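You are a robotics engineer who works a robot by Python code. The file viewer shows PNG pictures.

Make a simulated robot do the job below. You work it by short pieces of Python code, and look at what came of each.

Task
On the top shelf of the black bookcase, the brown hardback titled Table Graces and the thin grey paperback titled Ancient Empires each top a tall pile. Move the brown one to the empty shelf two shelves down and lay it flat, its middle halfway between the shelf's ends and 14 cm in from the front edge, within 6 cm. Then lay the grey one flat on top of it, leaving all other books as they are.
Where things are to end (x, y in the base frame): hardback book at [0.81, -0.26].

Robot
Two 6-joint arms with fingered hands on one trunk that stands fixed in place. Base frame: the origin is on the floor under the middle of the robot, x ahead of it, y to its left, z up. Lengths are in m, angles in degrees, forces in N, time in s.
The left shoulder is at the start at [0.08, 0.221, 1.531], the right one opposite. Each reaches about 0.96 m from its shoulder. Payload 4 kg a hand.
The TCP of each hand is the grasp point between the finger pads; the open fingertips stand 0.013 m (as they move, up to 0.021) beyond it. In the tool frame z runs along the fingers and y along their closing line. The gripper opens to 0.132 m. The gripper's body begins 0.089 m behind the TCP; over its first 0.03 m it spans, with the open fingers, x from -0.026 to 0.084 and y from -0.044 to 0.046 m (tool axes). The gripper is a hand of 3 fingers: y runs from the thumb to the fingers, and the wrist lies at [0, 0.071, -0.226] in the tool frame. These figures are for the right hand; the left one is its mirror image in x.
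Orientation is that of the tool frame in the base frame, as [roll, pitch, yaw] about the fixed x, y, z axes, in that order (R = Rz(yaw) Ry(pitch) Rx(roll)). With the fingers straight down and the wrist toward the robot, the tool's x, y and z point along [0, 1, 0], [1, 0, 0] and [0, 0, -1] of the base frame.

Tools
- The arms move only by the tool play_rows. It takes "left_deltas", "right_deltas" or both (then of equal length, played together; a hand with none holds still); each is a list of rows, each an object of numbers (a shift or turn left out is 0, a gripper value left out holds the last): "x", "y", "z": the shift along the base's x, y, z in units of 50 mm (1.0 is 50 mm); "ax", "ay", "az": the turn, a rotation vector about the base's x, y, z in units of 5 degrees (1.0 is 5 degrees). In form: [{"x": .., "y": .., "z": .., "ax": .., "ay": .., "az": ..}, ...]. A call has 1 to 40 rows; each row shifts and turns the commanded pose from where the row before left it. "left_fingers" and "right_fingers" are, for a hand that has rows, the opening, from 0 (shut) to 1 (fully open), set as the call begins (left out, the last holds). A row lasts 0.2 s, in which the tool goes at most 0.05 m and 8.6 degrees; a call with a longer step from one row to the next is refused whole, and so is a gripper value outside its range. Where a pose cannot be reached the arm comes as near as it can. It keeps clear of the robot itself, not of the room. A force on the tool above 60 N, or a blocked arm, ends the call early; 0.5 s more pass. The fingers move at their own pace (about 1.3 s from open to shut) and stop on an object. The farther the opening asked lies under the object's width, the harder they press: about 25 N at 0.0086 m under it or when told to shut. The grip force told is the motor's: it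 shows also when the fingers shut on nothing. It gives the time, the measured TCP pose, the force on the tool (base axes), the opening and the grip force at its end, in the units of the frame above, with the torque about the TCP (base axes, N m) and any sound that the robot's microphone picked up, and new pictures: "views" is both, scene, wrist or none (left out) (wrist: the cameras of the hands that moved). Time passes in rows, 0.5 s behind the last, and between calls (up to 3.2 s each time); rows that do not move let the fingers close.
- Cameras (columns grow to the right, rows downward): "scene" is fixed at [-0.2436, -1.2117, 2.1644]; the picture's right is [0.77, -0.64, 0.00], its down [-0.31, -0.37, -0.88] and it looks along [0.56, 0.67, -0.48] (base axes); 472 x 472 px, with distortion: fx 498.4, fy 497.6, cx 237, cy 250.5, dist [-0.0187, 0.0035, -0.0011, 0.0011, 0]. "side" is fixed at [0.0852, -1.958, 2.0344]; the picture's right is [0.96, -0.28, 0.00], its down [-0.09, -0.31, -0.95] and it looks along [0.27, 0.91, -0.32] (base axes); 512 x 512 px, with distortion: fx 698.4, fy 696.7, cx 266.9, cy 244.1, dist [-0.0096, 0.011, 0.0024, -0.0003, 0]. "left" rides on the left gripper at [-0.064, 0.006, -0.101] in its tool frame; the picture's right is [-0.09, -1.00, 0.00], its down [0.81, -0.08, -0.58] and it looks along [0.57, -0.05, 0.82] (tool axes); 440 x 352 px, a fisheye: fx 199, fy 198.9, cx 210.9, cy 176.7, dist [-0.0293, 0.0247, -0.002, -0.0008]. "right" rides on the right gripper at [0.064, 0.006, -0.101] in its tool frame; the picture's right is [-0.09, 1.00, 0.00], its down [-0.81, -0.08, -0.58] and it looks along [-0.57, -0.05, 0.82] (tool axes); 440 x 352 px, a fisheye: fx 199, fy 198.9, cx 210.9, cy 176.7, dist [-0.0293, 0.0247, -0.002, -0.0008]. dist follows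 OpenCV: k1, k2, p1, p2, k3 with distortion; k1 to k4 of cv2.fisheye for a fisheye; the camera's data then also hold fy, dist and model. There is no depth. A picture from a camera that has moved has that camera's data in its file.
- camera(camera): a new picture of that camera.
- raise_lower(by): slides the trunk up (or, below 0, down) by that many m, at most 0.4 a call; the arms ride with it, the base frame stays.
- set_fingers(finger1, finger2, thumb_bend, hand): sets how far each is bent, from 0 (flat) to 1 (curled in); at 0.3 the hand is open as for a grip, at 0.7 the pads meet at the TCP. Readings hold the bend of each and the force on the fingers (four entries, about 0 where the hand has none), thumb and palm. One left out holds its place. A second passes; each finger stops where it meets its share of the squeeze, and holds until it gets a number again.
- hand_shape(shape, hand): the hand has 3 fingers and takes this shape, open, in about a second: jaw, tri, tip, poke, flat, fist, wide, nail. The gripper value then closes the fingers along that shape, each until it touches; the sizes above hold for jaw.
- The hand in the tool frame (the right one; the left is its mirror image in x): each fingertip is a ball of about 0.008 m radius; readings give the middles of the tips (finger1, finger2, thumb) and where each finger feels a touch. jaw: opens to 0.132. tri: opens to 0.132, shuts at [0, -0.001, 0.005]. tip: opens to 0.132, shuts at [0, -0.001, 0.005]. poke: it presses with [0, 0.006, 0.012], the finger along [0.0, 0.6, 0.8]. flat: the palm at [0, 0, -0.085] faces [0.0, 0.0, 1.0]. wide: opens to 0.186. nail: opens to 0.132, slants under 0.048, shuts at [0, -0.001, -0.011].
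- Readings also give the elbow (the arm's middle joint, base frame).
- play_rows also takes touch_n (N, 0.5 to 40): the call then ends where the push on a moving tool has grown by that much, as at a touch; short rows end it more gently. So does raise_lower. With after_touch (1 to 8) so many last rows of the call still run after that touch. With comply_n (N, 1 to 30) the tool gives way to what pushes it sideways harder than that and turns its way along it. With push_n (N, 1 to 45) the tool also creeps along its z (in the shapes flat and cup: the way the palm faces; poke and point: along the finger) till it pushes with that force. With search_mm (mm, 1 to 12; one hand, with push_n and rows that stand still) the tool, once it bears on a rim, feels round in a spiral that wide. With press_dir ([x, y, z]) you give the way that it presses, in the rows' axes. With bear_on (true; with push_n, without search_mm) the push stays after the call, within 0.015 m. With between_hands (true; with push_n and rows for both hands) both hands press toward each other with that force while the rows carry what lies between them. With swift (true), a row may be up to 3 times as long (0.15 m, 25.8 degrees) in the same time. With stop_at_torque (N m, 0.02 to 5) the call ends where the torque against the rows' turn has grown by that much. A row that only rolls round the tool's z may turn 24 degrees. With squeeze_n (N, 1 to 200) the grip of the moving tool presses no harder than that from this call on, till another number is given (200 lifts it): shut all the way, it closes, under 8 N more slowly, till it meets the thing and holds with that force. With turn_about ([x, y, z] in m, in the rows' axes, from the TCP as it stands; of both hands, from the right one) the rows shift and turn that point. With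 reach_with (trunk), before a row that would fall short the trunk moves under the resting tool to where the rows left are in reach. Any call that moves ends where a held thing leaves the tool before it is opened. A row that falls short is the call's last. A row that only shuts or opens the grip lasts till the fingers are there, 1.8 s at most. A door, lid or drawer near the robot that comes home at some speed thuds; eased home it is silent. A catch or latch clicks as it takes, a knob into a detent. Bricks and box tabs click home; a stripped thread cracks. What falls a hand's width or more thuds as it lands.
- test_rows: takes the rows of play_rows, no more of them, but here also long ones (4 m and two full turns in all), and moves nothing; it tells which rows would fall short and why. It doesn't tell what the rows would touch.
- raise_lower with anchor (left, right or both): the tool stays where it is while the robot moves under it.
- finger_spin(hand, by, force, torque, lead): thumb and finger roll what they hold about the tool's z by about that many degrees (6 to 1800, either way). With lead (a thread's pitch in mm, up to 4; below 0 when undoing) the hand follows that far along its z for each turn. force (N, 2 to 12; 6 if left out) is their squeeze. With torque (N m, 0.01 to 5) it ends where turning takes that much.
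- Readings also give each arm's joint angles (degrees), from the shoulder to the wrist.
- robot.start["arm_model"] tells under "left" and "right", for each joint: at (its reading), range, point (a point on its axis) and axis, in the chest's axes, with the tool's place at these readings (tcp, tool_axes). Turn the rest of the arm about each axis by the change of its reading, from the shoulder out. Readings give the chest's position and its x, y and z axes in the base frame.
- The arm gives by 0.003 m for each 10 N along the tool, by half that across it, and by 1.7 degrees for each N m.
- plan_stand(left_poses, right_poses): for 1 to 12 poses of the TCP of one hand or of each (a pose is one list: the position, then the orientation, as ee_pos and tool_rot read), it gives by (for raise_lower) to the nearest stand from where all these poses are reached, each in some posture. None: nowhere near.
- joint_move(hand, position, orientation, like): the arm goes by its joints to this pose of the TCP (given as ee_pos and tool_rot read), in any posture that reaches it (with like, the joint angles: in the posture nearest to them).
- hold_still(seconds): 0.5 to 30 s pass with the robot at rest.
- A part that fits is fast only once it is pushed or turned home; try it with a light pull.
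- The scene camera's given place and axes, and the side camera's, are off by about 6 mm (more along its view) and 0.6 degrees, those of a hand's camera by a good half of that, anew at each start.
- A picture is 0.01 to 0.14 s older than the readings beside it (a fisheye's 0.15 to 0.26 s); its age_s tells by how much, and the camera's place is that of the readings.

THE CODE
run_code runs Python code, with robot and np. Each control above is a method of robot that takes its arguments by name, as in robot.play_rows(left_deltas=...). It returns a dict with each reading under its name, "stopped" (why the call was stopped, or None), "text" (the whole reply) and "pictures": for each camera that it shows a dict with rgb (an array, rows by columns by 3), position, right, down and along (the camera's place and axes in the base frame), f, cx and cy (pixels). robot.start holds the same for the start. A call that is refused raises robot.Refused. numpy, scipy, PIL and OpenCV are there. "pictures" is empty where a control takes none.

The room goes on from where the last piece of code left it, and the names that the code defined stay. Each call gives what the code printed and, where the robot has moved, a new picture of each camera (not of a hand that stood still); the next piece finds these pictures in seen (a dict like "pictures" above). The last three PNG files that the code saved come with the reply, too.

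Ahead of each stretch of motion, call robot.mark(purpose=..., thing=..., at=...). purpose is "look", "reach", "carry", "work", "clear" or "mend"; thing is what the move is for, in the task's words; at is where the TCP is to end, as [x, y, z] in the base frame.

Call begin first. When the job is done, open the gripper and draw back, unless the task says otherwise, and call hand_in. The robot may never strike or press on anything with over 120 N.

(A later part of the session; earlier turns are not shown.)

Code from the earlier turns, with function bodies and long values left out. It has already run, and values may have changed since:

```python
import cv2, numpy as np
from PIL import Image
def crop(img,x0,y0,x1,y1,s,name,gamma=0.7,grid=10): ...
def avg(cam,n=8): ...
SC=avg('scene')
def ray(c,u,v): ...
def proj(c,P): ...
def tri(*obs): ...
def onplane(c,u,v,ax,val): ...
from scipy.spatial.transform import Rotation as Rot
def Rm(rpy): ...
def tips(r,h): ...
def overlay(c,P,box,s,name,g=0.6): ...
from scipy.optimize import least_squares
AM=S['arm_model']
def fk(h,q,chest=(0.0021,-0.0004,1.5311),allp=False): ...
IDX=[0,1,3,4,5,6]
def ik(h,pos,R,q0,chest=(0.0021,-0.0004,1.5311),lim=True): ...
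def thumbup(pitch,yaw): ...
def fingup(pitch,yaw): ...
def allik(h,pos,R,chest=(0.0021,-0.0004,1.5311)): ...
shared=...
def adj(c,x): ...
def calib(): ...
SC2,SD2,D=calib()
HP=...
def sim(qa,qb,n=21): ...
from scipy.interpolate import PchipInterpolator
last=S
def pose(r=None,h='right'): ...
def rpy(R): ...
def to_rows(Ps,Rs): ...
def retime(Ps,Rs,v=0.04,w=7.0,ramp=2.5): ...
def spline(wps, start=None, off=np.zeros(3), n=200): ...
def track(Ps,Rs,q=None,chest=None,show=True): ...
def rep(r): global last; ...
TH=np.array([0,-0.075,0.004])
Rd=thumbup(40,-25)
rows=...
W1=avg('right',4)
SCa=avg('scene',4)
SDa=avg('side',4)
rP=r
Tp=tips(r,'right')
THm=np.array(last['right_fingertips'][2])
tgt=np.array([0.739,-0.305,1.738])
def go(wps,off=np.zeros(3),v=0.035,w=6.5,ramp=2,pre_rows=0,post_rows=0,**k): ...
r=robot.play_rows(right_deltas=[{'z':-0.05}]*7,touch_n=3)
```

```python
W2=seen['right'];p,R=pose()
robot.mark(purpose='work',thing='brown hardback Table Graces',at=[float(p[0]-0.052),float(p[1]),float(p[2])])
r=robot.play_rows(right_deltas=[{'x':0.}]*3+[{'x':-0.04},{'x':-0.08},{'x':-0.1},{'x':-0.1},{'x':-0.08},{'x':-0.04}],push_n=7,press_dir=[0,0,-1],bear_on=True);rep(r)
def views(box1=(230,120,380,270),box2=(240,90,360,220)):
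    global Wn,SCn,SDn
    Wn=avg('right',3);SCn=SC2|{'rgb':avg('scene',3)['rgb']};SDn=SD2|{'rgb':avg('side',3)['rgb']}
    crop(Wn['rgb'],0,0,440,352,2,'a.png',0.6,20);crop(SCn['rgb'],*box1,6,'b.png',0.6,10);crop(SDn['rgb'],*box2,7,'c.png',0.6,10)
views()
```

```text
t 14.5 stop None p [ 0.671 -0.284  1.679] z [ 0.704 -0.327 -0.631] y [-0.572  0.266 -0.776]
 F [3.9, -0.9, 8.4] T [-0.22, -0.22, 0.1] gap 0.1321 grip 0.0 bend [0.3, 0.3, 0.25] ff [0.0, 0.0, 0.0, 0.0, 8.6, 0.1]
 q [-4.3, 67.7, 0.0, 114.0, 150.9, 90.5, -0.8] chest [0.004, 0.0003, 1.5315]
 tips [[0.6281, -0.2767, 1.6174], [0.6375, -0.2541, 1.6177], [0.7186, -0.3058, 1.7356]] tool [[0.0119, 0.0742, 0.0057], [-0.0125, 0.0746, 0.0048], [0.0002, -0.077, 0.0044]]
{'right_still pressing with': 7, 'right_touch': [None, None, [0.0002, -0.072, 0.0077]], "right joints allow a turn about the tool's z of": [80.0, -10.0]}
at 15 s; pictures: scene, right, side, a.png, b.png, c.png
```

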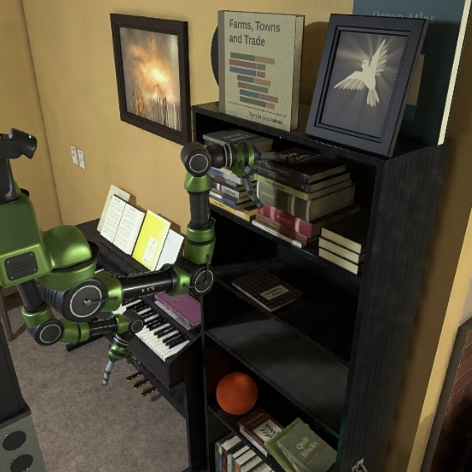

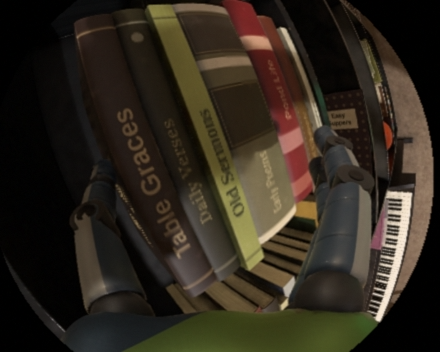

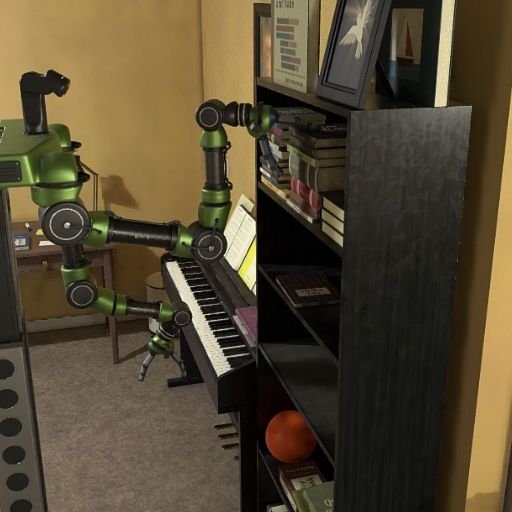

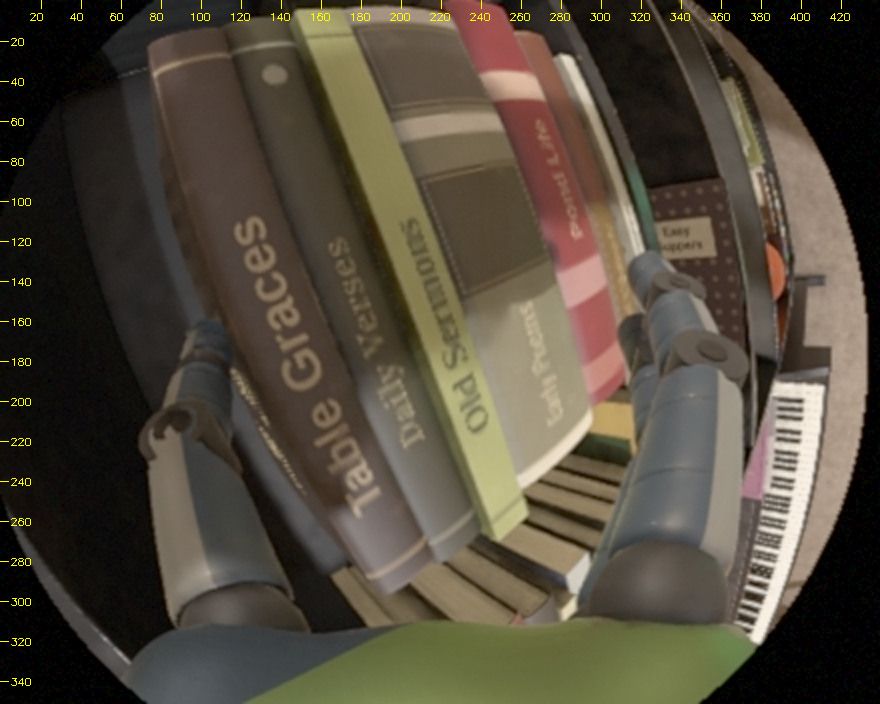

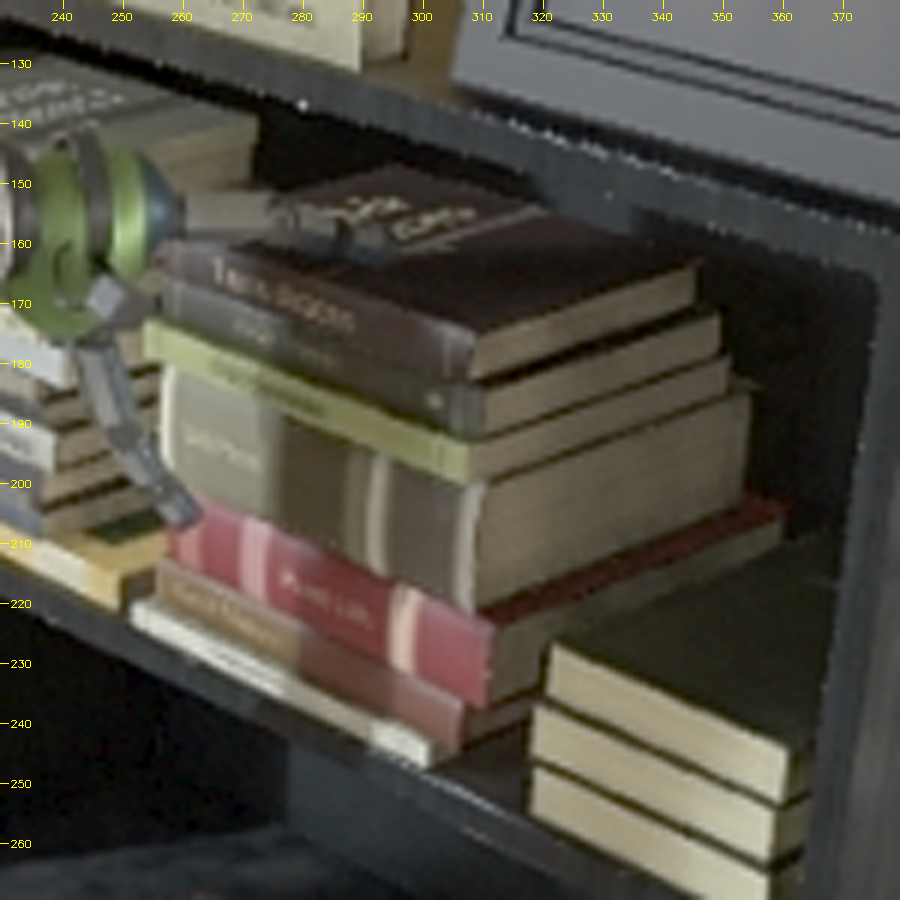

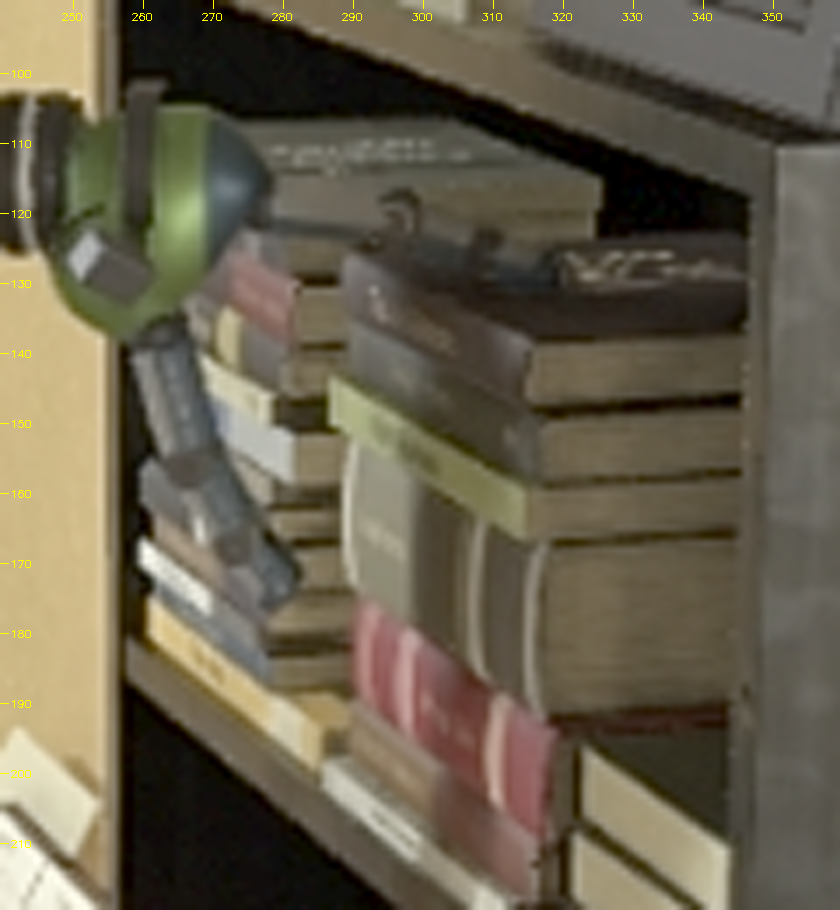

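```python
def rect(c,xp,y0,y1,z0,z1,s=3000,g=0.6):
    ys=np.arange(y0,y1,-1/s);zs=np.arange(z0,z1,-1/s);Y,Z=np.meshgrid(ys,zs)
    uv=proj(c,np.stack([np.full(Y.size,xp),Y.ravel(),Z.ravel()],1)).reshape(*Y.shape,2).astype(np.float32)
    im=cv2.remap(c['rgb'],uv[...,0],uv[...,1],cv2.INTER_CUBIC);im=((im/255.)**g*255).astype(np.uint8)
    for y in np.arange(np.floor(y0*50)/50,y1,-0.02): X=int((y0-y)*s);cv2.line(im,(X,0),(X,8),(255,255,0));cv2.putText(im,'%.2f'%y,(X-18,20),0,0.35,(255,255,0))
    for z in np.arange(np.floor(z0*100)/100,z1,-0.01): Yy=int((z0-z)*s);cv2.line(im,(0,Yy),(8,Yy),(255,255,0));cv2.putText(im,'%.2f'%z,(10,Yy+4),0,0.35,(255,255,0))
    return im
Image.fromarray(np.vstack([rect(c,0.677,-0.15,-0.45,1.75,1.65) for c in (W1,W2,Wn)])).save('a.png')
a=np.hstack([SC['rgb'][135:200,285:360],SCn['rgb'][135:200,285:360]]);crop(a,0,0,150,65,7,'b.png',0.6,0)
print(r['text'])
```

```text
time_s: 14.5
left_ee_pos: [0.3649, 0.2219, 0.8012]
left_tool_rot: [-179.9, 0.0, 89.9]
left_contact_force: [0.8, 0.0, -0.3]
left_wrist_torque: [-0.02, 0.0, -0.02]
left_finger_gap: 0.1318
left_gripper_force: 0.1
left_shape: jaw
left_bend: [0.3, 0.3, 0.3]
left_finger forces: [0.0, 0.1, 0.1, 0.0, 0.0, 0.2]
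left_fingertips: [[-0.0118, 0.0746, 0.0048], [0.0119, 0.0734, 0.0047], [0.0004, -0.0748, 0.0037]]
left_joint angles: [0.0, -0.8, 0.0, 75.4, 0.0, -114.5, 0.0]
left_elbow: [0.1143, 0.221, 1.1554]
right_ee_pos: [0.6715, -0.2837, 1.6786]
right_tool_rot: [-129.1, 0.0, -114.9]
right_contact_force: [3.9, -0.9, 8.4]
right_still pressing with: 7
right_wrist_torque: [-0.22, -0.22, 0.1]
right_finger_gap: 0.1321
right_gripper_force: 0.0
right_shape: jaw
right_bend: [0.3, 0.3, 0.25]
right_finger forces: [0.0, 0.0, 0.0, 0.0, 8.6, 0.1]
right_fingertips: [[0.0119, 0.0742, 0.0057], [-0.0125, 0.0746, 0.0048], [0.0002, -0.077, 0.0044]]
right_touch: [-, -, [0.0002, -0.072, 0.0077]]
right_joint angles: [-4.3, 67.7, 0.0, 114.0, 150.9, 90.5, -0.8]
right_elbow: [0.4394, -0.1934, 1.4261]
right joints allow a turn about the tool's z of: [80.0, -10.0]
trunk travel left (down, up): [-0.784, 0.056]
chest position: [0.004, 0.0003, 1.5315]
chest axes: [[1.0, 0.0001, -0.0026], [-0.0001, 1.0, -0.0006], [0.0026, 0.0006, 1.0]]
at 15 s; pictures: a.png, b.png
```

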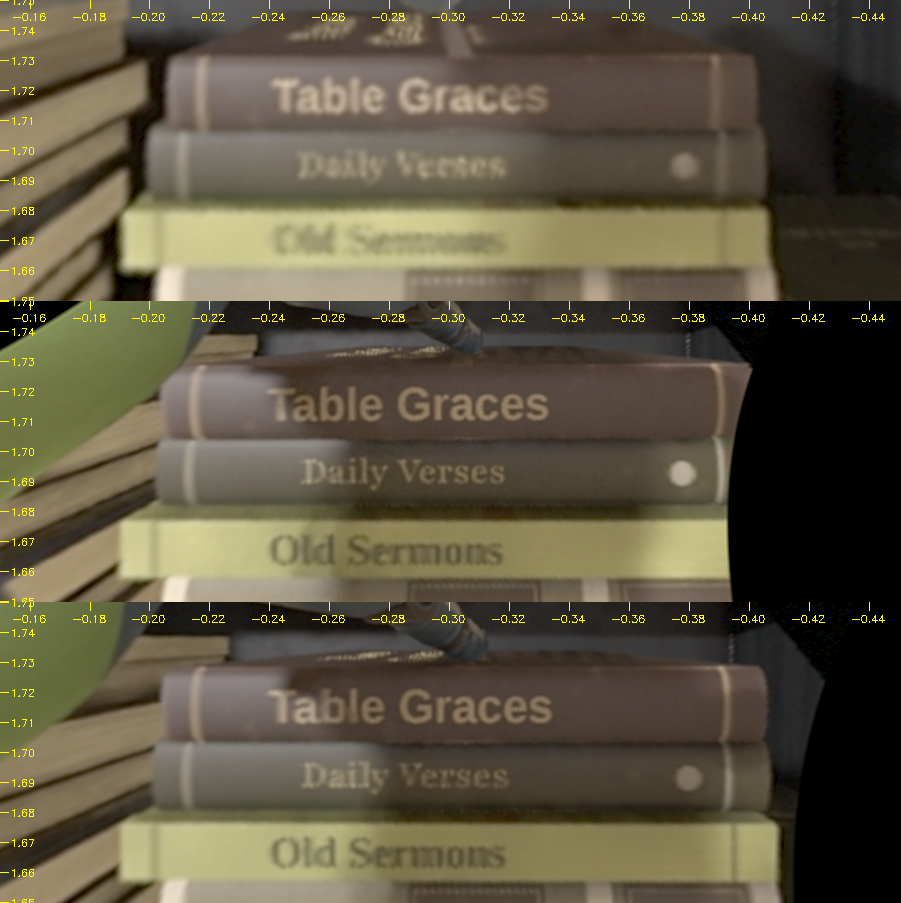

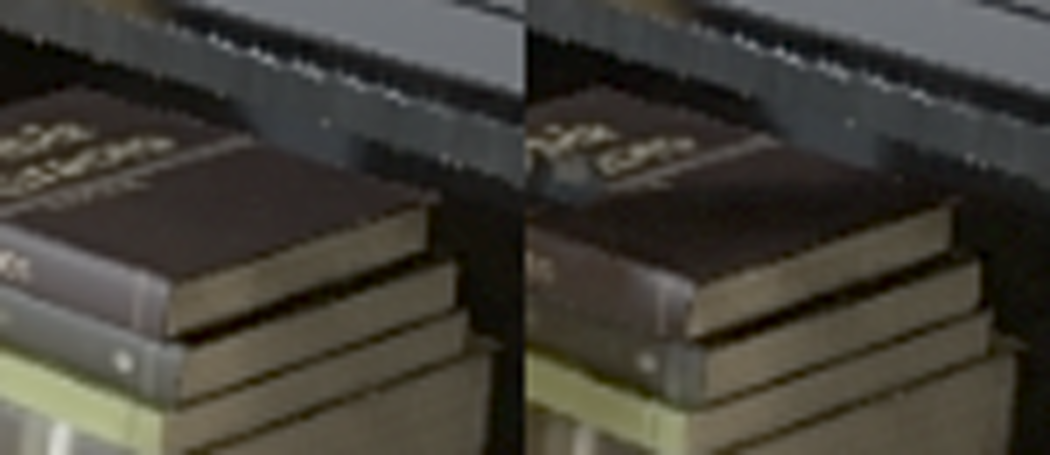

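```python
W3=Wn
r=robot.play_rows(right_deltas=[{'x':0.}]*5+[{'x':-0.03},{'x':-0.06},{'x':-0.07},{'x':-0.07},{'x':-0.06},{'x':-0.03}],push_n=18,press_dir=[0,0,-1],bear_on=True);rep(r)
views()
Image.fromarray(np.vstack([rect(c,0.677,-0.15,-0.45,1.75,1.65) for c in (W3,Wn)])).save('a.png')
```

```text
t 17.4 stop None p [ 0.655 -0.283  1.677] z [ 0.716 -0.328 -0.616] y [-0.56   0.256 -0.788]
 F [9.1, -0.9, 21.8] T [-0.41, -0.49, 0.17] gap 0.1321 grip 0.0 bend [0.3, 0.3, 0.28] ff [0.0, 0.0, 0.1, 0.1, 21.6, 0.0]
 q [-4.5, 66.5, 0.0, 117.7, 150.8, 91.5, -2.0] chest [0.004, 0.0028, 1.5322]
 tips [[0.6129, -0.2767, 1.6146], [0.6222, -0.2541, 1.6149], [0.7009, -0.3035, 1.7362]] tool [[0.0119, 0.0742, 0.0057], [-0.0125, 0.0746, 0.0048], [-0.0003, -0.0777, 0.0027]]
{'right_still pressing with': 18, 'right_touch': [None, None, [0.0005, -0.0726, 0.0074]], "right joints allow a turn about the tool's z of": [80.0, -10.0]}
at 17 s; pictures: scene, right, side, b.png, c.png, a.png
```

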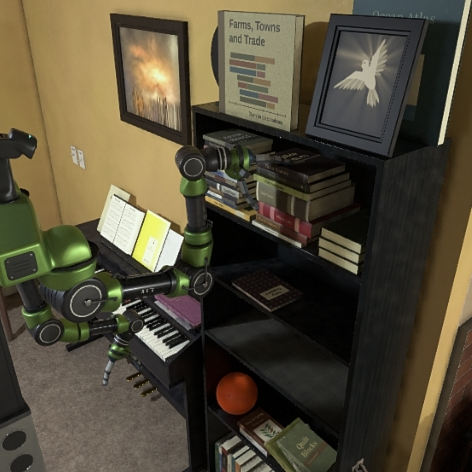

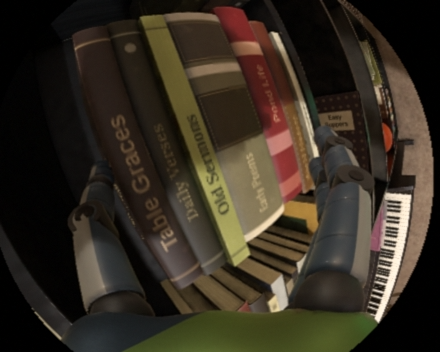

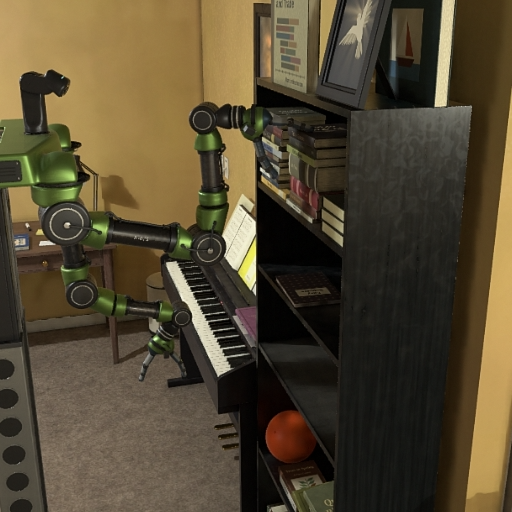

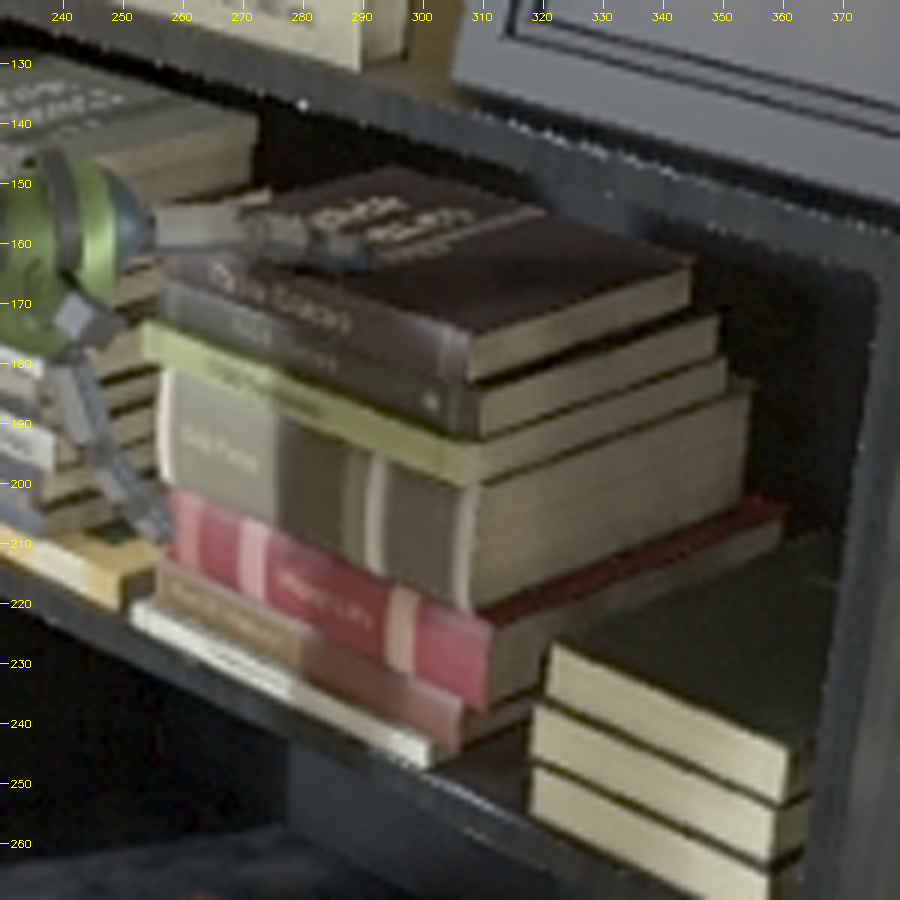

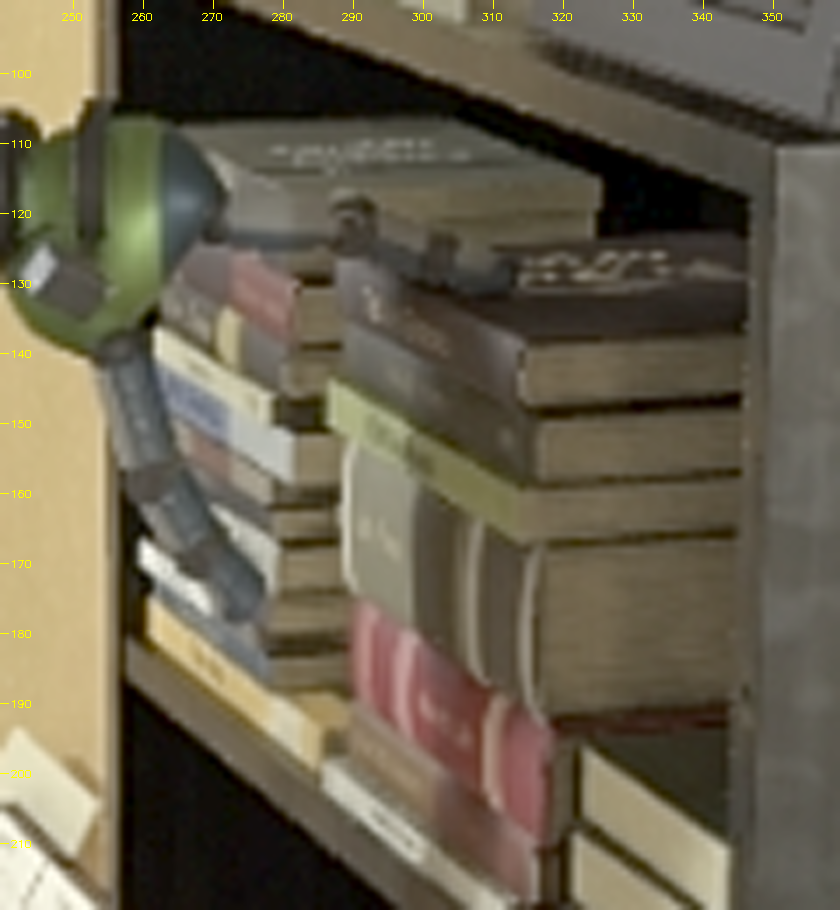

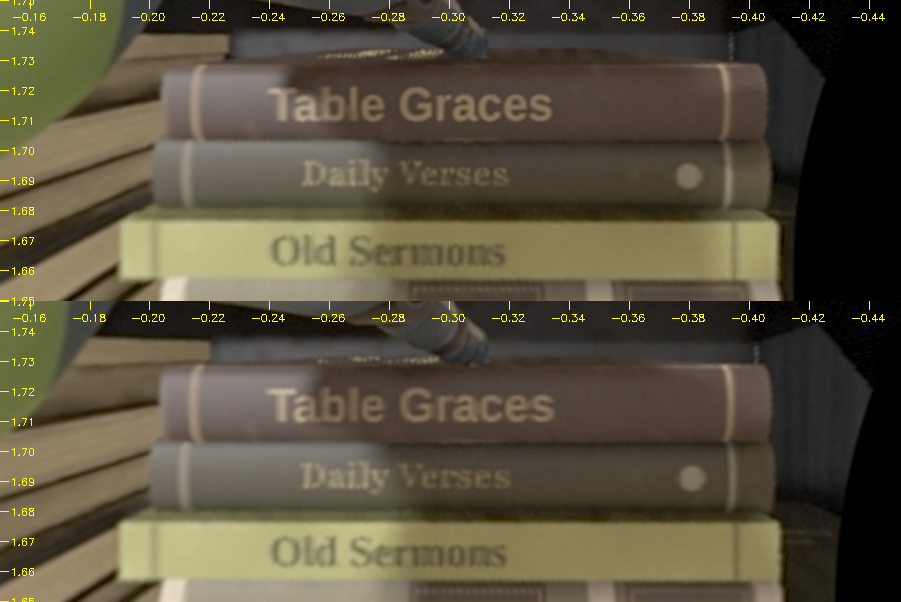

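```python
def ori(pitch,yaw,roll): return thumbup(pitch,yaw)@Rot.from_euler('z',roll,degrees=True).as_matrix()
CAM=np.array([[x,y,z] for x in(.028,.084) for y in(-.015,.025) for z in(-.089,-.125)])
BODY=np.array([[x,y,z] for x in(-.028,.028) for y in(-.046,.046) for z in(-.095,-.138)])
FT=np.array([[.012,.074,.005],[-.012,.074,.005]])
shaft=np.array([0,-0.17,0.98])
qn=np.array(last['right_joint angles'])
for name,tip in(('brown',np.array([0.705,-0.412,1.719])),('grey',np.array([0.712,-0.143,1.738]))):
  print(name)
  for roll in(20,35,50,70):
    for pitch in(20,30):
      for yaw in(10,20,30):
        R=ori(pitch,yaw,roll);p=tip-R@TH
        q,e=ik('right',p,R,qn)
        if e>0.1: continue
        s=R@shaft
        print(roll,pitch,yaw,'q',q.round(0),'shaft yaw %.0f slope %.0f'%(np.degrees(np.arctan2(s[1],s[0])),np.degrees(np.arcsin(-s[2]))),'ft x %.3f'%((p+FT@R.T)[:,0].max()+.008),'cam x %.3f'%(p+CAM@R.T)[:,0].max(),'body x %.3f'%(p+BODY@R.T)[:,0].max())
```

```text
brown
grey
20 20 10 q [-13.  55.   0. 124. 164.  71.  20.] shaft yaw 7 slope 11 ft x 0.665 cam x 0.607 body x 0.611
35 20 10 q [-18.  58.   0. 121. 150.  75.  34.] shaft yaw 4 slope 12 ft x 0.666 cam x 0.602 body x 0.611
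35 30 10 q [-18.  65.   0. 117. 151.  88.  29.] shaft yaw 4 slope 22 ft x 0.648 cam x 0.599 body x 0.617
50 20 10 q [-21.  62.   0. 116. 139.  82.  48.] shaft yaw 2 slope 13 ft x 0.671 cam x 0.601 body x 0.614
50 20 20 q [-15.  61.   0. 120. 155.  84.  46.] shaft yaw 12 slope 13 ft x 0.651 cam x 0.601 body x 0.612
50 30 10 q [-21.  68.   0. 112. 139.  92.  41.] shaft yaw 2 slope 23 ft x 0.657 cam x 0.598 body x 0.622
50 30 20 q [-15.  68.   0. 116. 155.  95.  40.] shaft yaw 12 slope 23 ft x 0.638 cam x 0.599 body x 0.619
70 20 10 q [-24.  69.   0. 109. 128.  92.  64.] shaft yaw 0 slope 16 ft x 0.683 cam x 0.602 body x 0.620
70 20 20 q [-19.  68.   0. 114. 144.  95.  61.] shaft yaw 10 slope 16 ft x 0.659 cam x 0.599 body x 0.617
70 20 30 q [-13.  68.   0. 117. 160.  98.  61.] shaft yaw 20 slope 16 ft x 0.637 cam x 0.599 body x 0.618
70 30 10 q [-24.  75.   0. 103. 128. 100.  58.] shaft yaw -0 slope 26 ft x 0.676 cam x 0.601 body x 0.629
70 30 20 q [-19.  74.   0. 108. 143. 103.  55.] shaft yaw 10 slope 26 ft x 0.653 cam x 0.598 body x 0.627
70 30 30 q [-13.  74.   0. 111. 159. 106.  54.] shaft yaw 20 slope 26 ft x 0.632 cam x 0.599 body x 0.626
at 17 s; pictures: none, as the robot has not moved
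```

```python
TH6=np.array([0,-0.026,0.010])
for ro,pi,ya in((0,40,-32),(10,40,-28),(15,38,-25)):
  R=ori(pi,ya,ro)
  for tip in([0.702,-0.413,1.719],[0.648,-0.413,1.719]):
    p=np.array(tip)-R@TH6;q,e=ik('right',p,R,qn);print(ro,pi,ya,q.round(0),round(e,2),'ft',(p+FT@R.T)[:,0].max()+.008,'body',(p+BODY@R.T)[:,0].max())
qL0=np.array(last['left_joint angles']);CAML=CAM*[-1,1,1]
for ro in(20,35):
 for pi in(25,35):
  for ya in(-15,-25,-35):
    R=ori(pi,ya,-ro)
    o=[]
    for tip in([0.702,-0.196,1.719],[0.648,-0.196,1.719]):
        p=np.array(tip)-R@TH;q,e=ik('left',p,R,[40,65,0,90,-20,-60,-150]);o.append((q.round(0),round(e,2)))
    p=np.array([0.702,-0.196,1.719])-R@TH;s=R@shaft
    print(ro,pi,ya,*o,'shaft %.0f %.0f'%(np.degrees(np.arctan2(s[1],s[0])),np.degrees(np.arcsin(-s[2]))),'ft',(p+FT@R.T).mean(0),'cam %.3f'%(p+CAML@R.T)[:,0].max())
```

```text
0 40 -32 [  9.  73.   0. 105. 157.  88.   1.] 0.0 ft 0.6585993376502461 body 0.6595275697574647
0 40 -32 [ 10.  72.   0. 114. 158.  96.  -2.] 0.0 ft 0.6045993376502462 body 0.6055275697574648
10 40 -28 [  9.  73.   0. 105. 154.  88.   9.] 0.0 ft 0.6656085724296381 body 0.6562334565121815
10 40 -28 [ 10.  72.   0. 114. 155.  96.   5.] 0.0 ft 0.6116085724296382 body 0.6022334565121815
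15 38 -25 [  9.  72.   0. 106. 155.  87.  13.] 0.0 ft 0.6701022529492094 body 0.651076495795847
15 38 -25 [ 10.  71.   0. 116. 156.  95.   9.] 0.0 ft 0.6161022529492095 body 0.5970764957958471
20 25 -15 (array([ -48.,   63.,    0.,   92.,  -54.,  -61., -141.]), np.float64(0.0)) (array([ -53.,   61.,    0.,  100.,  -56.,  -66., -145.]), np.float64(0.0)) shaft -12 16 ft [ 0.633 -0.23   1.592] cam 0.601
20 25 -25 (array([ -44.,   61.,    0.,   98.,  -37.,  -60., -149.]), np.float64(0.0)) (array([ -49.,   59.,    0.,  106.,  -40.,  -66., -152.]), np.float64(0.0)) shaft -22 16 ft [ 0.628 -0.218  1.592] cam 0.618
20 25 -35 (array([ -39.,   60.,    0.,  102.,  -19.,  -60., -156.]), np.float64(0.0)) (array([ -43.,   58.,    0.,  111.,  -23.,  -66., -157.]), np.float64(0.0)) shaft -32 16 ft [ 0.625 -0.204  1.592] cam 0.637
20 35 -15 (array([ -48.,   70.,    0.,   88.,  -49.,  -72., -147.]), np.float64(0.0)) (array([ -53.,   67.,    0.,   96.,  -53.,  -76., -150.]), np.float64(0.0)) shaft -11 26 ft [ 0.612 -0.225  1.604] cam 0.596
20 35 -25 (array([ -44.,   68.,    0.,   95.,  -34.,  -72., -154.]), np.float64(0.0)) (array([ -49.,   66.,    0.,  103.,  -37.,  -77., -157.]), np.float64(0.0)) shaft -21 26 ft [ 0.608 -0.209  1.604] cam 0.613
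20 35 -35 (array([ -39.,   67.,    0.,   99.,  -18.,  -73., -159.]), np.float64(0.0)) (array([ -43.,   65.,    0.,  107.,  -22.,  -79., -161.]), np.float64(0.0)) shaft -31 26 ft [ 0.608 -0.192  1.604] cam 0.633
35 25 -15 (array([ -51.,   68.,    0.,   84.,  -65.,  -68., -123.]), np.float64(0.0)) (array([ -55.,   65.,    0.,   92.,  -67.,  -71., -127.]), np.float64(0.0)) shaft -9 17 ft [ 0.631 -0.265  1.608] cam 0.591
35 25 -25 (array([ -47.,   65.,    0.,   93.,  -49.,  -66., -131.]), np.float64(0.0)) (array([ -52.,   62.,    0.,  101.,  -52.,  -70., -135.]), np.float64(0.0)) shaft -19 17 ft [ 0.62  -0.252  1.608] cam 0.603
35 25 -35 (array([ -43.,   63.,    0.,   99.,  -33.,  -66., -138.]), np.float64(0.0)) (array([ -47.,   61.,    0.,  107.,  -36.,  -71., -141.]), np.float64(0.0)) shaft -29 17 ft [ 0.611 -0.237  1.608] cam 0.619
35 35 -15 (array([ -51.,   74.,    0.,   80.,  -60.,  -77., -129.]), np.float64(0.0)) (array([ -55.,   71.,    0.,   88.,  -63.,  -81., -133.]), np.float64(0.0)) shaft -9 27 ft [ 0.613 -0.261  1.618] cam 0.589
35 35 -25 (array([ -47.,   71.,    0.,   88.,  -46.,  -76., -137.]), np.float64(0.0)) (array([ -52.,   69.,    0.,   96.,  -49.,  -81., -141.]), np.float64(0.0)) shaft -19 27 ft [ 0.603 -0.244  1.618] cam 0.597
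35 35 -35 (array([ -43.,   69.,    0.,   94.,  -30.,  -76., -144.]), np.float64(0.0)) (array([ -47.,   67.,    0.,  102.,  -34.,  -82., -146.]), np.float64(0.0)) shaft -29 27 ft [ 0.596 -0.226  1.618] cam 0.614
at 17 s; pictures: none, as the robot has not moved
```

```python
RL=ori(30,-35,-25);RRh=ori(40,-29,8)
pL1=np.array([0.645,-0.165,1.722])-RL@TH
qL1,e=ik('left',pL1,RL,[-43,62,0,107,-25,-72,-152]);print(qL1,e)
HPL=HP*[-1,1,1]
QsL=PchipInterpolator([0,.35,.7,1],np.array([qL0,[-3,2,0,118,-4,-95,-55],[-18,35,0,128,-14,-80,-112],qL1]))(np.linspace(0,1,150))
F=[fk('left',q,allp=True) for q in QsL]
for q,f in list(zip(QsL,F))[::10]:
    H=f[0]+HPL@f[1].T;print(q.round(0),f[0],'xmax %.3f ymin %.3f'%(H[:,0].max(),H[:,1].min()),'wrist',f[2][5])
def fixpath(Ps,Rs,p,R):
    n=len(Ps);Ps=np.array(Ps)+np.outer(np.linspace(1,0,n),p-Ps[0])
    dr=Rot.from_matrix(R@Rs[0].T).as_rotvec();return Ps,Rot.from_rotvec(np.outer(np.linspace(1,0,n),dr)).as_matrix()@np.array(Rs)
PL,RLs=retime(*fixpath([f[0] for f in F],[f[1] for f in F],*pose(h='left')),v=0.042,w=7.5)
rowsL=to_rows(PL,RLs)
p,R=pose();pR1=np.array([0.625,-0.405,1.720])-RRh@TH6
PR,RRs=retime(*spline([(p+[-0.006,0,0.014],Rd),(p+[-0.045,-0.025,0.026],Rd),(pR1,RRh)]),v=0.015)
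rowsR=to_rows(PR,RRs);print(len(rowsL),len(rowsR))
for p_,R_ in zip(PR,RRs): print(p_+R_@TH)
rowsR+=[{'x':0.}]*(len(rowsL)-len(rowsR))
print(robot.test_rows(left_deltas=rowsL,right_deltas=rowsR)['text'])
```

```text
[ -42.17    61.55     0.     112.175  -23.485  -77.345 -155.819] 1.3365103072224141e-11
[   0.   -1.    0.   75.    0. -114.    0.] [0.363 0.22  0.803] xmax 0.447 ymin 0.136 wrist [0.433 0.22  1.029]
[  -0.   -1.    0.   86.   -0. -110.  -10.] [0.442 0.205 0.857] xmax 0.528 ymin 0.132 wrist [0.452 0.219 1.093]
[  -1.   -0.    0.   97.   -1. -106.  -21.] [0.505 0.188 0.925] xmax 0.585 ymin 0.129 wrist [0.46  0.217 1.156]
[  -1.    0.    0.  105.   -2. -103.  -31.] [0.547 0.171 0.997] xmax 0.615 ymin 0.115 wrist [0.459 0.213 1.212]
[ -2.   1.   0. 112.  -3. -99. -42.] [0.571 0.154 1.061] xmax 0.623 ymin 0.089 wrist [0.453 0.208 1.258]
[ -3.   2.   0. 117.  -4. -96. -53.] [0.583 0.138 1.109] xmax 0.618 ymin 0.067 wrist [0.447 0.202 1.291]
[ -4.   4.   0. 120.  -5. -92. -64.] [0.596 0.122 1.153] xmax 0.611 ymin 0.047 wrist [0.447 0.194 1.322]
[ -6.   9.   0. 123.  -7. -89. -75.] [0.62  0.099 1.223] xmax 0.653 ymin 0.024 wrist [0.454 0.179 1.37 ]
[ -9.  17.   0. 125.  -9. -85. -86.] [0.642 0.072 1.308] xmax 0.694 ymin -0.000 wrist [0.459 0.159 1.429]
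[-13.  25.   0. 127. -11. -83. -97.] [0.653 0.043 1.396] xmax 0.716 ymin -0.029 wrist [0.457 0.136 1.49 ]
[ -16.   32.    0.  128.  -13.  -81. -108.] [0.652 0.016 1.473] xmax 0.720 ymin -0.054 wrist [0.448 0.112 1.543]
[ -20.   38.    0.  128.  -15.  -79. -118.] [ 0.645 -0.009  1.527] xmax 0.712 ymin -0.076 wrist [0.437 0.088 1.585]
[ -25.   45.    0.  126.  -17.  -79. -128.] [ 0.637 -0.042  1.57 ] xmax 0.703 ymin -0.101 wrist [0.429 0.057 1.622]
[ -30.   50.    0.  122.  -19.  -78. -138.] [ 0.628 -0.081  1.607] xmax 0.691 ymin -0.132 wrist [0.42  0.02  1.657]
[ -36.   56.    0.  117.  -22.  -77. -147.] [ 0.614 -0.126  1.639] xmax 0.675 ymin -0.166 wrist [ 0.408 -0.022  1.691]
32 13
[ 0.7   -0.304  1.733]
[ 0.7   -0.304  1.736]
[ 0.698 -0.304  1.742]
[ 0.687 -0.307  1.75 ]
[ 0.675 -0.312  1.753]
[ 0.664 -0.32   1.756]
[ 0.656 -0.331  1.758]
[ 0.654 -0.346  1.759]
[ 0.652 -0.362  1.76 ]
[ 0.65  -0.378  1.761]
[ 0.648 -0.394  1.761]
[ 0.646 -0.411  1.761]
[ 0.645 -0.421  1.761]
[ 0.645 -0.424  1.761]
every row is in reach
left fingertips at the last pose, as now bent (base frame): [[0.558, -0.169, 1.601], [0.549, -0.19, 1.609], [0.644, -0.166, 1.722]]
right fingertips at the last pose, as now bent (base frame): [[0.564, -0.37, 1.639], [0.578, -0.35, 1.641], [0.647, -0.427, 1.753]]
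at 17 s; pictures: scene, side
```

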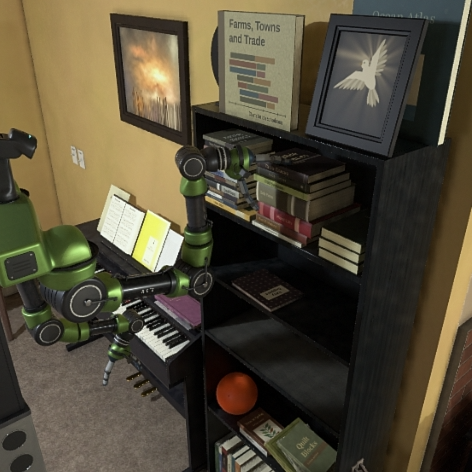

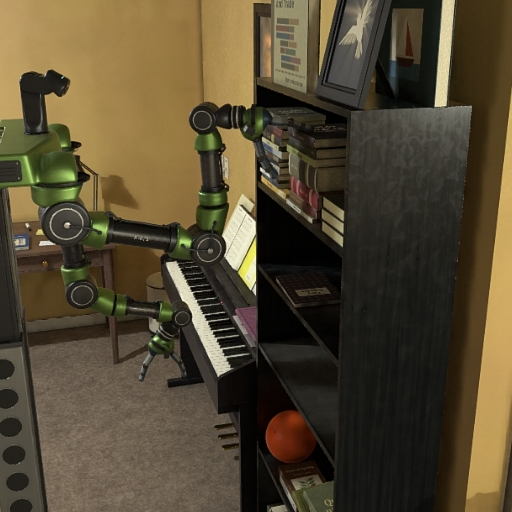

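```python
from scipy.optimize import minimize
def optpath(h,qa,qb,H,xlim,n=14,extra=None,j4max=142):
    rg=np.array(AM[h]['range'],float);lo=rg[IDX,0]+4;hi=rg[IDX,1]-4;hi[2]=j4max
    lo=np.minimum(lo,np.minimum(qa[IDX],qb[IDX]));hi=np.maximum(hi,np.maximum(qa[IDX],qb[IDX]))
    def full(x):
        Q=np.zeros((n+2,7));Q[0]=qa;Q[-1]=qb;Q[1:-1][:,IDX]=x.reshape(n,6);return Q
    def f(x):
        Q=full(x);F=[fk(h,q,allp=True) for q in Q];P=np.array([f_[0] for f_ in F])
        r=list((np.diff(Q,axis=0)*0.03).ravel())+list((np.diff(Q,2,axis=0)*0.1).ravel())+list((np.diff(P,axis=0)*10).ravel())+list((np.diff(P,2,axis=0)*30).ravel())
        for f_ in F[1:-1]:
            r.append(200*max(0,(f_[0]+H@f_[1].T)[:,0].max()-xlim))
            if extra: r+=list(extra(*f_))
        return np.array(r)
    x0=np.linspace(qa,qb,n+2)[1:-1][:,IDX].clip(lo+.1,hi-.1).ravel()
    s=least_squares(f,x0,bounds=(np.tile(lo,n),np.tile(hi,n)),max_nfev=40)
    return PchipInterpolator(np.linspace(0,1,n+2),full(s.x))(np.linspace(0,1,150))
QsL=optpath('left',qL0,qL1,HPL,0.63,n=10)
F=[fk('left',q,allp=True) for q in QsL]
for q,f in list(zip(QsL,F))[::10]:
    H=f[0]+HPL@f[1].T;print(q.round(0),f[0],'xmax %.3f ymin %.3f'%(H[:,0].max(),H[:,1].min()),'wrist',f[2][5])
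PL,RLs=retime(*fixpath([f[0] for f in F],[f[1] for f in F],*pose(h='left')),v=0.042,w=7.5)
rowsL=to_rows(PL,RLs);rowsR=to_rows(PR,RRs);rowsR+=[{'x':0.}]*(len(rowsL)-len(rowsR))
print(len(rowsL),max((p+HPL@R.T)[:,0].max() for p,R in zip(PL,RLs)))
print(robot.test_rows(left_deltas=rowsL,right_deltas=rowsR)['text'])
```

```text
[   0.   -1.    0.   75.    0. -114.    0.] [0.363 0.22  0.803] xmax 0.447 ymin 0.136 wrist [0.433 0.22  1.029]
[  -4.   -3.    0.   86.   -1. -114.  -13.] [0.388 0.186 0.841] xmax 0.475 ymin 0.117 wrist [0.429 0.199 1.073]
[  -7.   -5.    0.   95.   -3. -114.  -25.] [0.412 0.152 0.886] xmax 0.495 ymin 0.095 wrist [0.427 0.178 1.121]
[ -10.   -5.    0.  103.   -4. -114.  -37.] [0.43  0.119 0.935] xmax 0.503 ymin 0.050 wrist [0.424 0.158 1.168]
[ -14.   -4.    0.  111.   -6. -113.  -49.] [0.446 0.086 0.989] xmax 0.502 ymin 0.010 wrist [0.421 0.138 1.218]
[ -17.   -2.    0.  117.   -8. -112.  -60.] [0.46  0.055 1.045] xmax 0.495 ymin -0.023 wrist [0.416 0.119 1.268]
[ -20.    1.    0.  123.   -9. -111.  -71.] [0.472 0.024 1.103] xmax 0.485 ymin -0.050 wrist [0.409 0.1   1.318]
[ -23.    5.    0.  127.  -11. -109.  -82.] [ 0.483 -0.005  1.163] xmax 0.519 ymin -0.079 wrist [0.401 0.082 1.367]
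[ -26.   11.    0.  131.  -13. -106.  -93.] [ 0.493 -0.033  1.226] xmax 0.549 ymin -0.103 wrist [0.392 0.065 1.415]
[ -30.   17.    0.  134.  -14. -103. -103.] [ 0.503 -0.059  1.29 ] xmax 0.572 ymin -0.123 wrist [0.381 0.049 1.461]
[ -33.   23.    0.  134.  -16. -100. -113.] [ 0.513 -0.083  1.35 ] xmax 0.591 ymin -0.141 wrist [0.375 0.032 1.503]
[ -35.   31.    0.  134.  -18.  -96. -123.] [ 0.523 -0.105  1.417] xmax 0.603 ymin -0.155 wrist [0.367 0.016 1.547]
[ -38.   38.    0.  131.  -19.  -92. -132.] [ 0.536 -0.125  1.481] xmax 0.614 ymin -0.169 wrist [ 0.365 -0.002  1.589]
[ -40.   46.    0.  127.  -21.  -87. -141.] [ 0.551 -0.143  1.545] xmax 0.624 ymin -0.182 wrist [ 0.368 -0.022  1.633]
[ -41.   54.    0.  120.  -22.  -82. -149.] [ 0.572 -0.158  1.609] xmax 0.637 ymin -0.192 wrist [ 0.378 -0.043  1.679]
33 0.654778891212356
every row is in reach
left fingertips at the last pose, as now bent (base frame): [[0.558, -0.169, 1.601], [0.55, -0.19, 1.61], [0.645, -0.166, 1.722]]
right fingertips at the last pose, as now bent (base frame): [[0.564, -0.37, 1.639], [0.578, -0.35, 1.641], [0.647, -0.427, 1.753]]
at 17 s; pictures: scene, side
```

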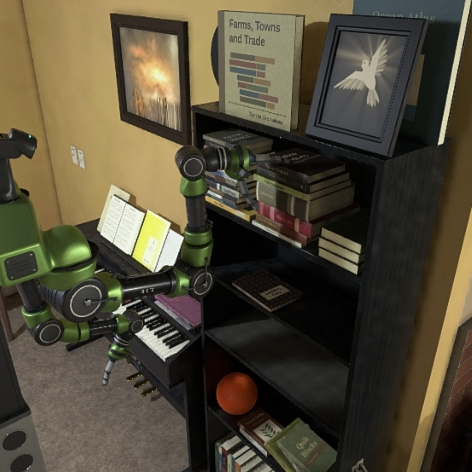

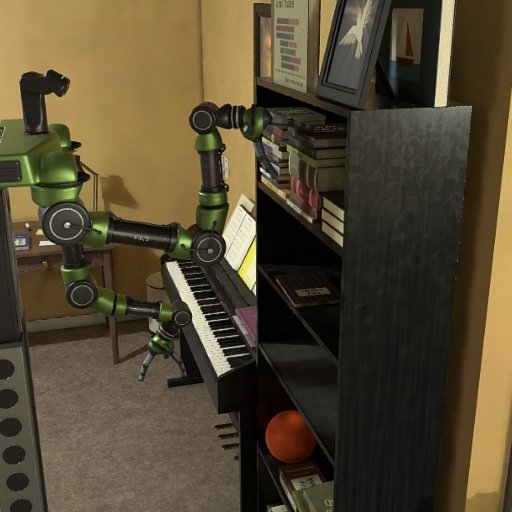

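```python
def repL(r):
    p,R=pose(r,'left');print('L p',p,'F',r['left_contact_force'],'ff',r['left_finger forces'],'q',r['left_joint angles'],'tips',tips(r,'left').round(4).tolist(),r.get('left_touch'))
robot.mark(purpose='reach',thing='brown hardback Table Graces',at=[float(x) for x in pR1])
r=robot.play_rows(left_deltas=rowsL,right_deltas=rowsR);rep(r);repL(r)
if not r['stopped']:
    r=robot.set_fingers(thumb_bend=0.6,hand='right');rep(r)
views((200,110,380,250),(200,70,360,200))
WL=avg('left',3)
Image.fromarray(np.vstack([rect(c,0.677,-0.10,-0.45,1.76,1.65,2500) for c in (Wn,WL)])).save('a.png')
```

```text
t 25.3 stop None p [ 0.605 -0.391  1.699] z [ 0.653 -0.361 -0.665] y [-0.509  0.441 -0.739]
 F [0.2, -0.2, 0.1] T [0.05, 0.0, 0.01] gap 0.1315 grip 0.1 bend [0.3, 0.3, 0.3] ff [0.0, 0.1, 0.1, 0.1, 0.0, 0.0]
 q [9.3, 72.5, 0.0, 118.5, 154.6, 101.8, 1.3] chest [0.0051, -0.0016, 1.5317]
 tips [[0.5643, -0.37, 1.6394], [0.5772, -0.3494, 1.6423], [0.6462, -0.4253, 1.7528]] tool [[0.0119, 0.0742, 0.0057], [-0.0125, 0.0746, 0.0048], [-0.0004, -0.0757, 0.0038]]
{"left joints allow a turn about the tool's z of": [10.0, -70.0], "right joints allow a turn about the tool's z of": [70.0, -10.0]}
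L p [ 0.595 -0.171  1.668] F [-0.9, 0.0, 0.6] ff [0.0, 0.1, 0.0, 0.1, 0.0, 0.0] q [-42.8, 62.2, 0.0, 112.9, -24.1, -78.5, -156.5] tips [[0.557, -0.1697, 1.6025], [0.5495, -0.1901, 1.6121], [0.6439, -0.167, 1.7246]] None
t 26.5 stop None p [ 0.605 -0.391  1.699] z [ 0.653 -0.362 -0.666] y [-0.51   0.44  -0.739]
 F [-1.1, 0.0, -0.4] T [-0.01, -0.01, -0.01] gap 0.0859 grip 0.0 bend [0.3, 0.3, 0.6] ff [0.1, 0.0, 0.0, 0.0, 0.1, 0.1]
 q [9.3, 72.5, 0.0, 118.5, 154.7, 101.8, 1.3] chest [0.0051, -0.0018, 1.5317]
 tips [[0.5641, -0.3704, 1.6393], [0.577, -0.3498, 1.6421], [0.6224, -0.4051, 1.7159]] tool [[0.0119, 0.0742, 0.0057], [-0.0125, 0.0746, 0.0048], [-0.0001, -0.0274, 0.0053]]
{'left_mean force': [-0.1, -0.16, 0.19], 'right_mean force': [0.05, -0.21, -0.34]}
at 27 s; pictures: scene, right, left, side, b.png, c.png, a.png
```

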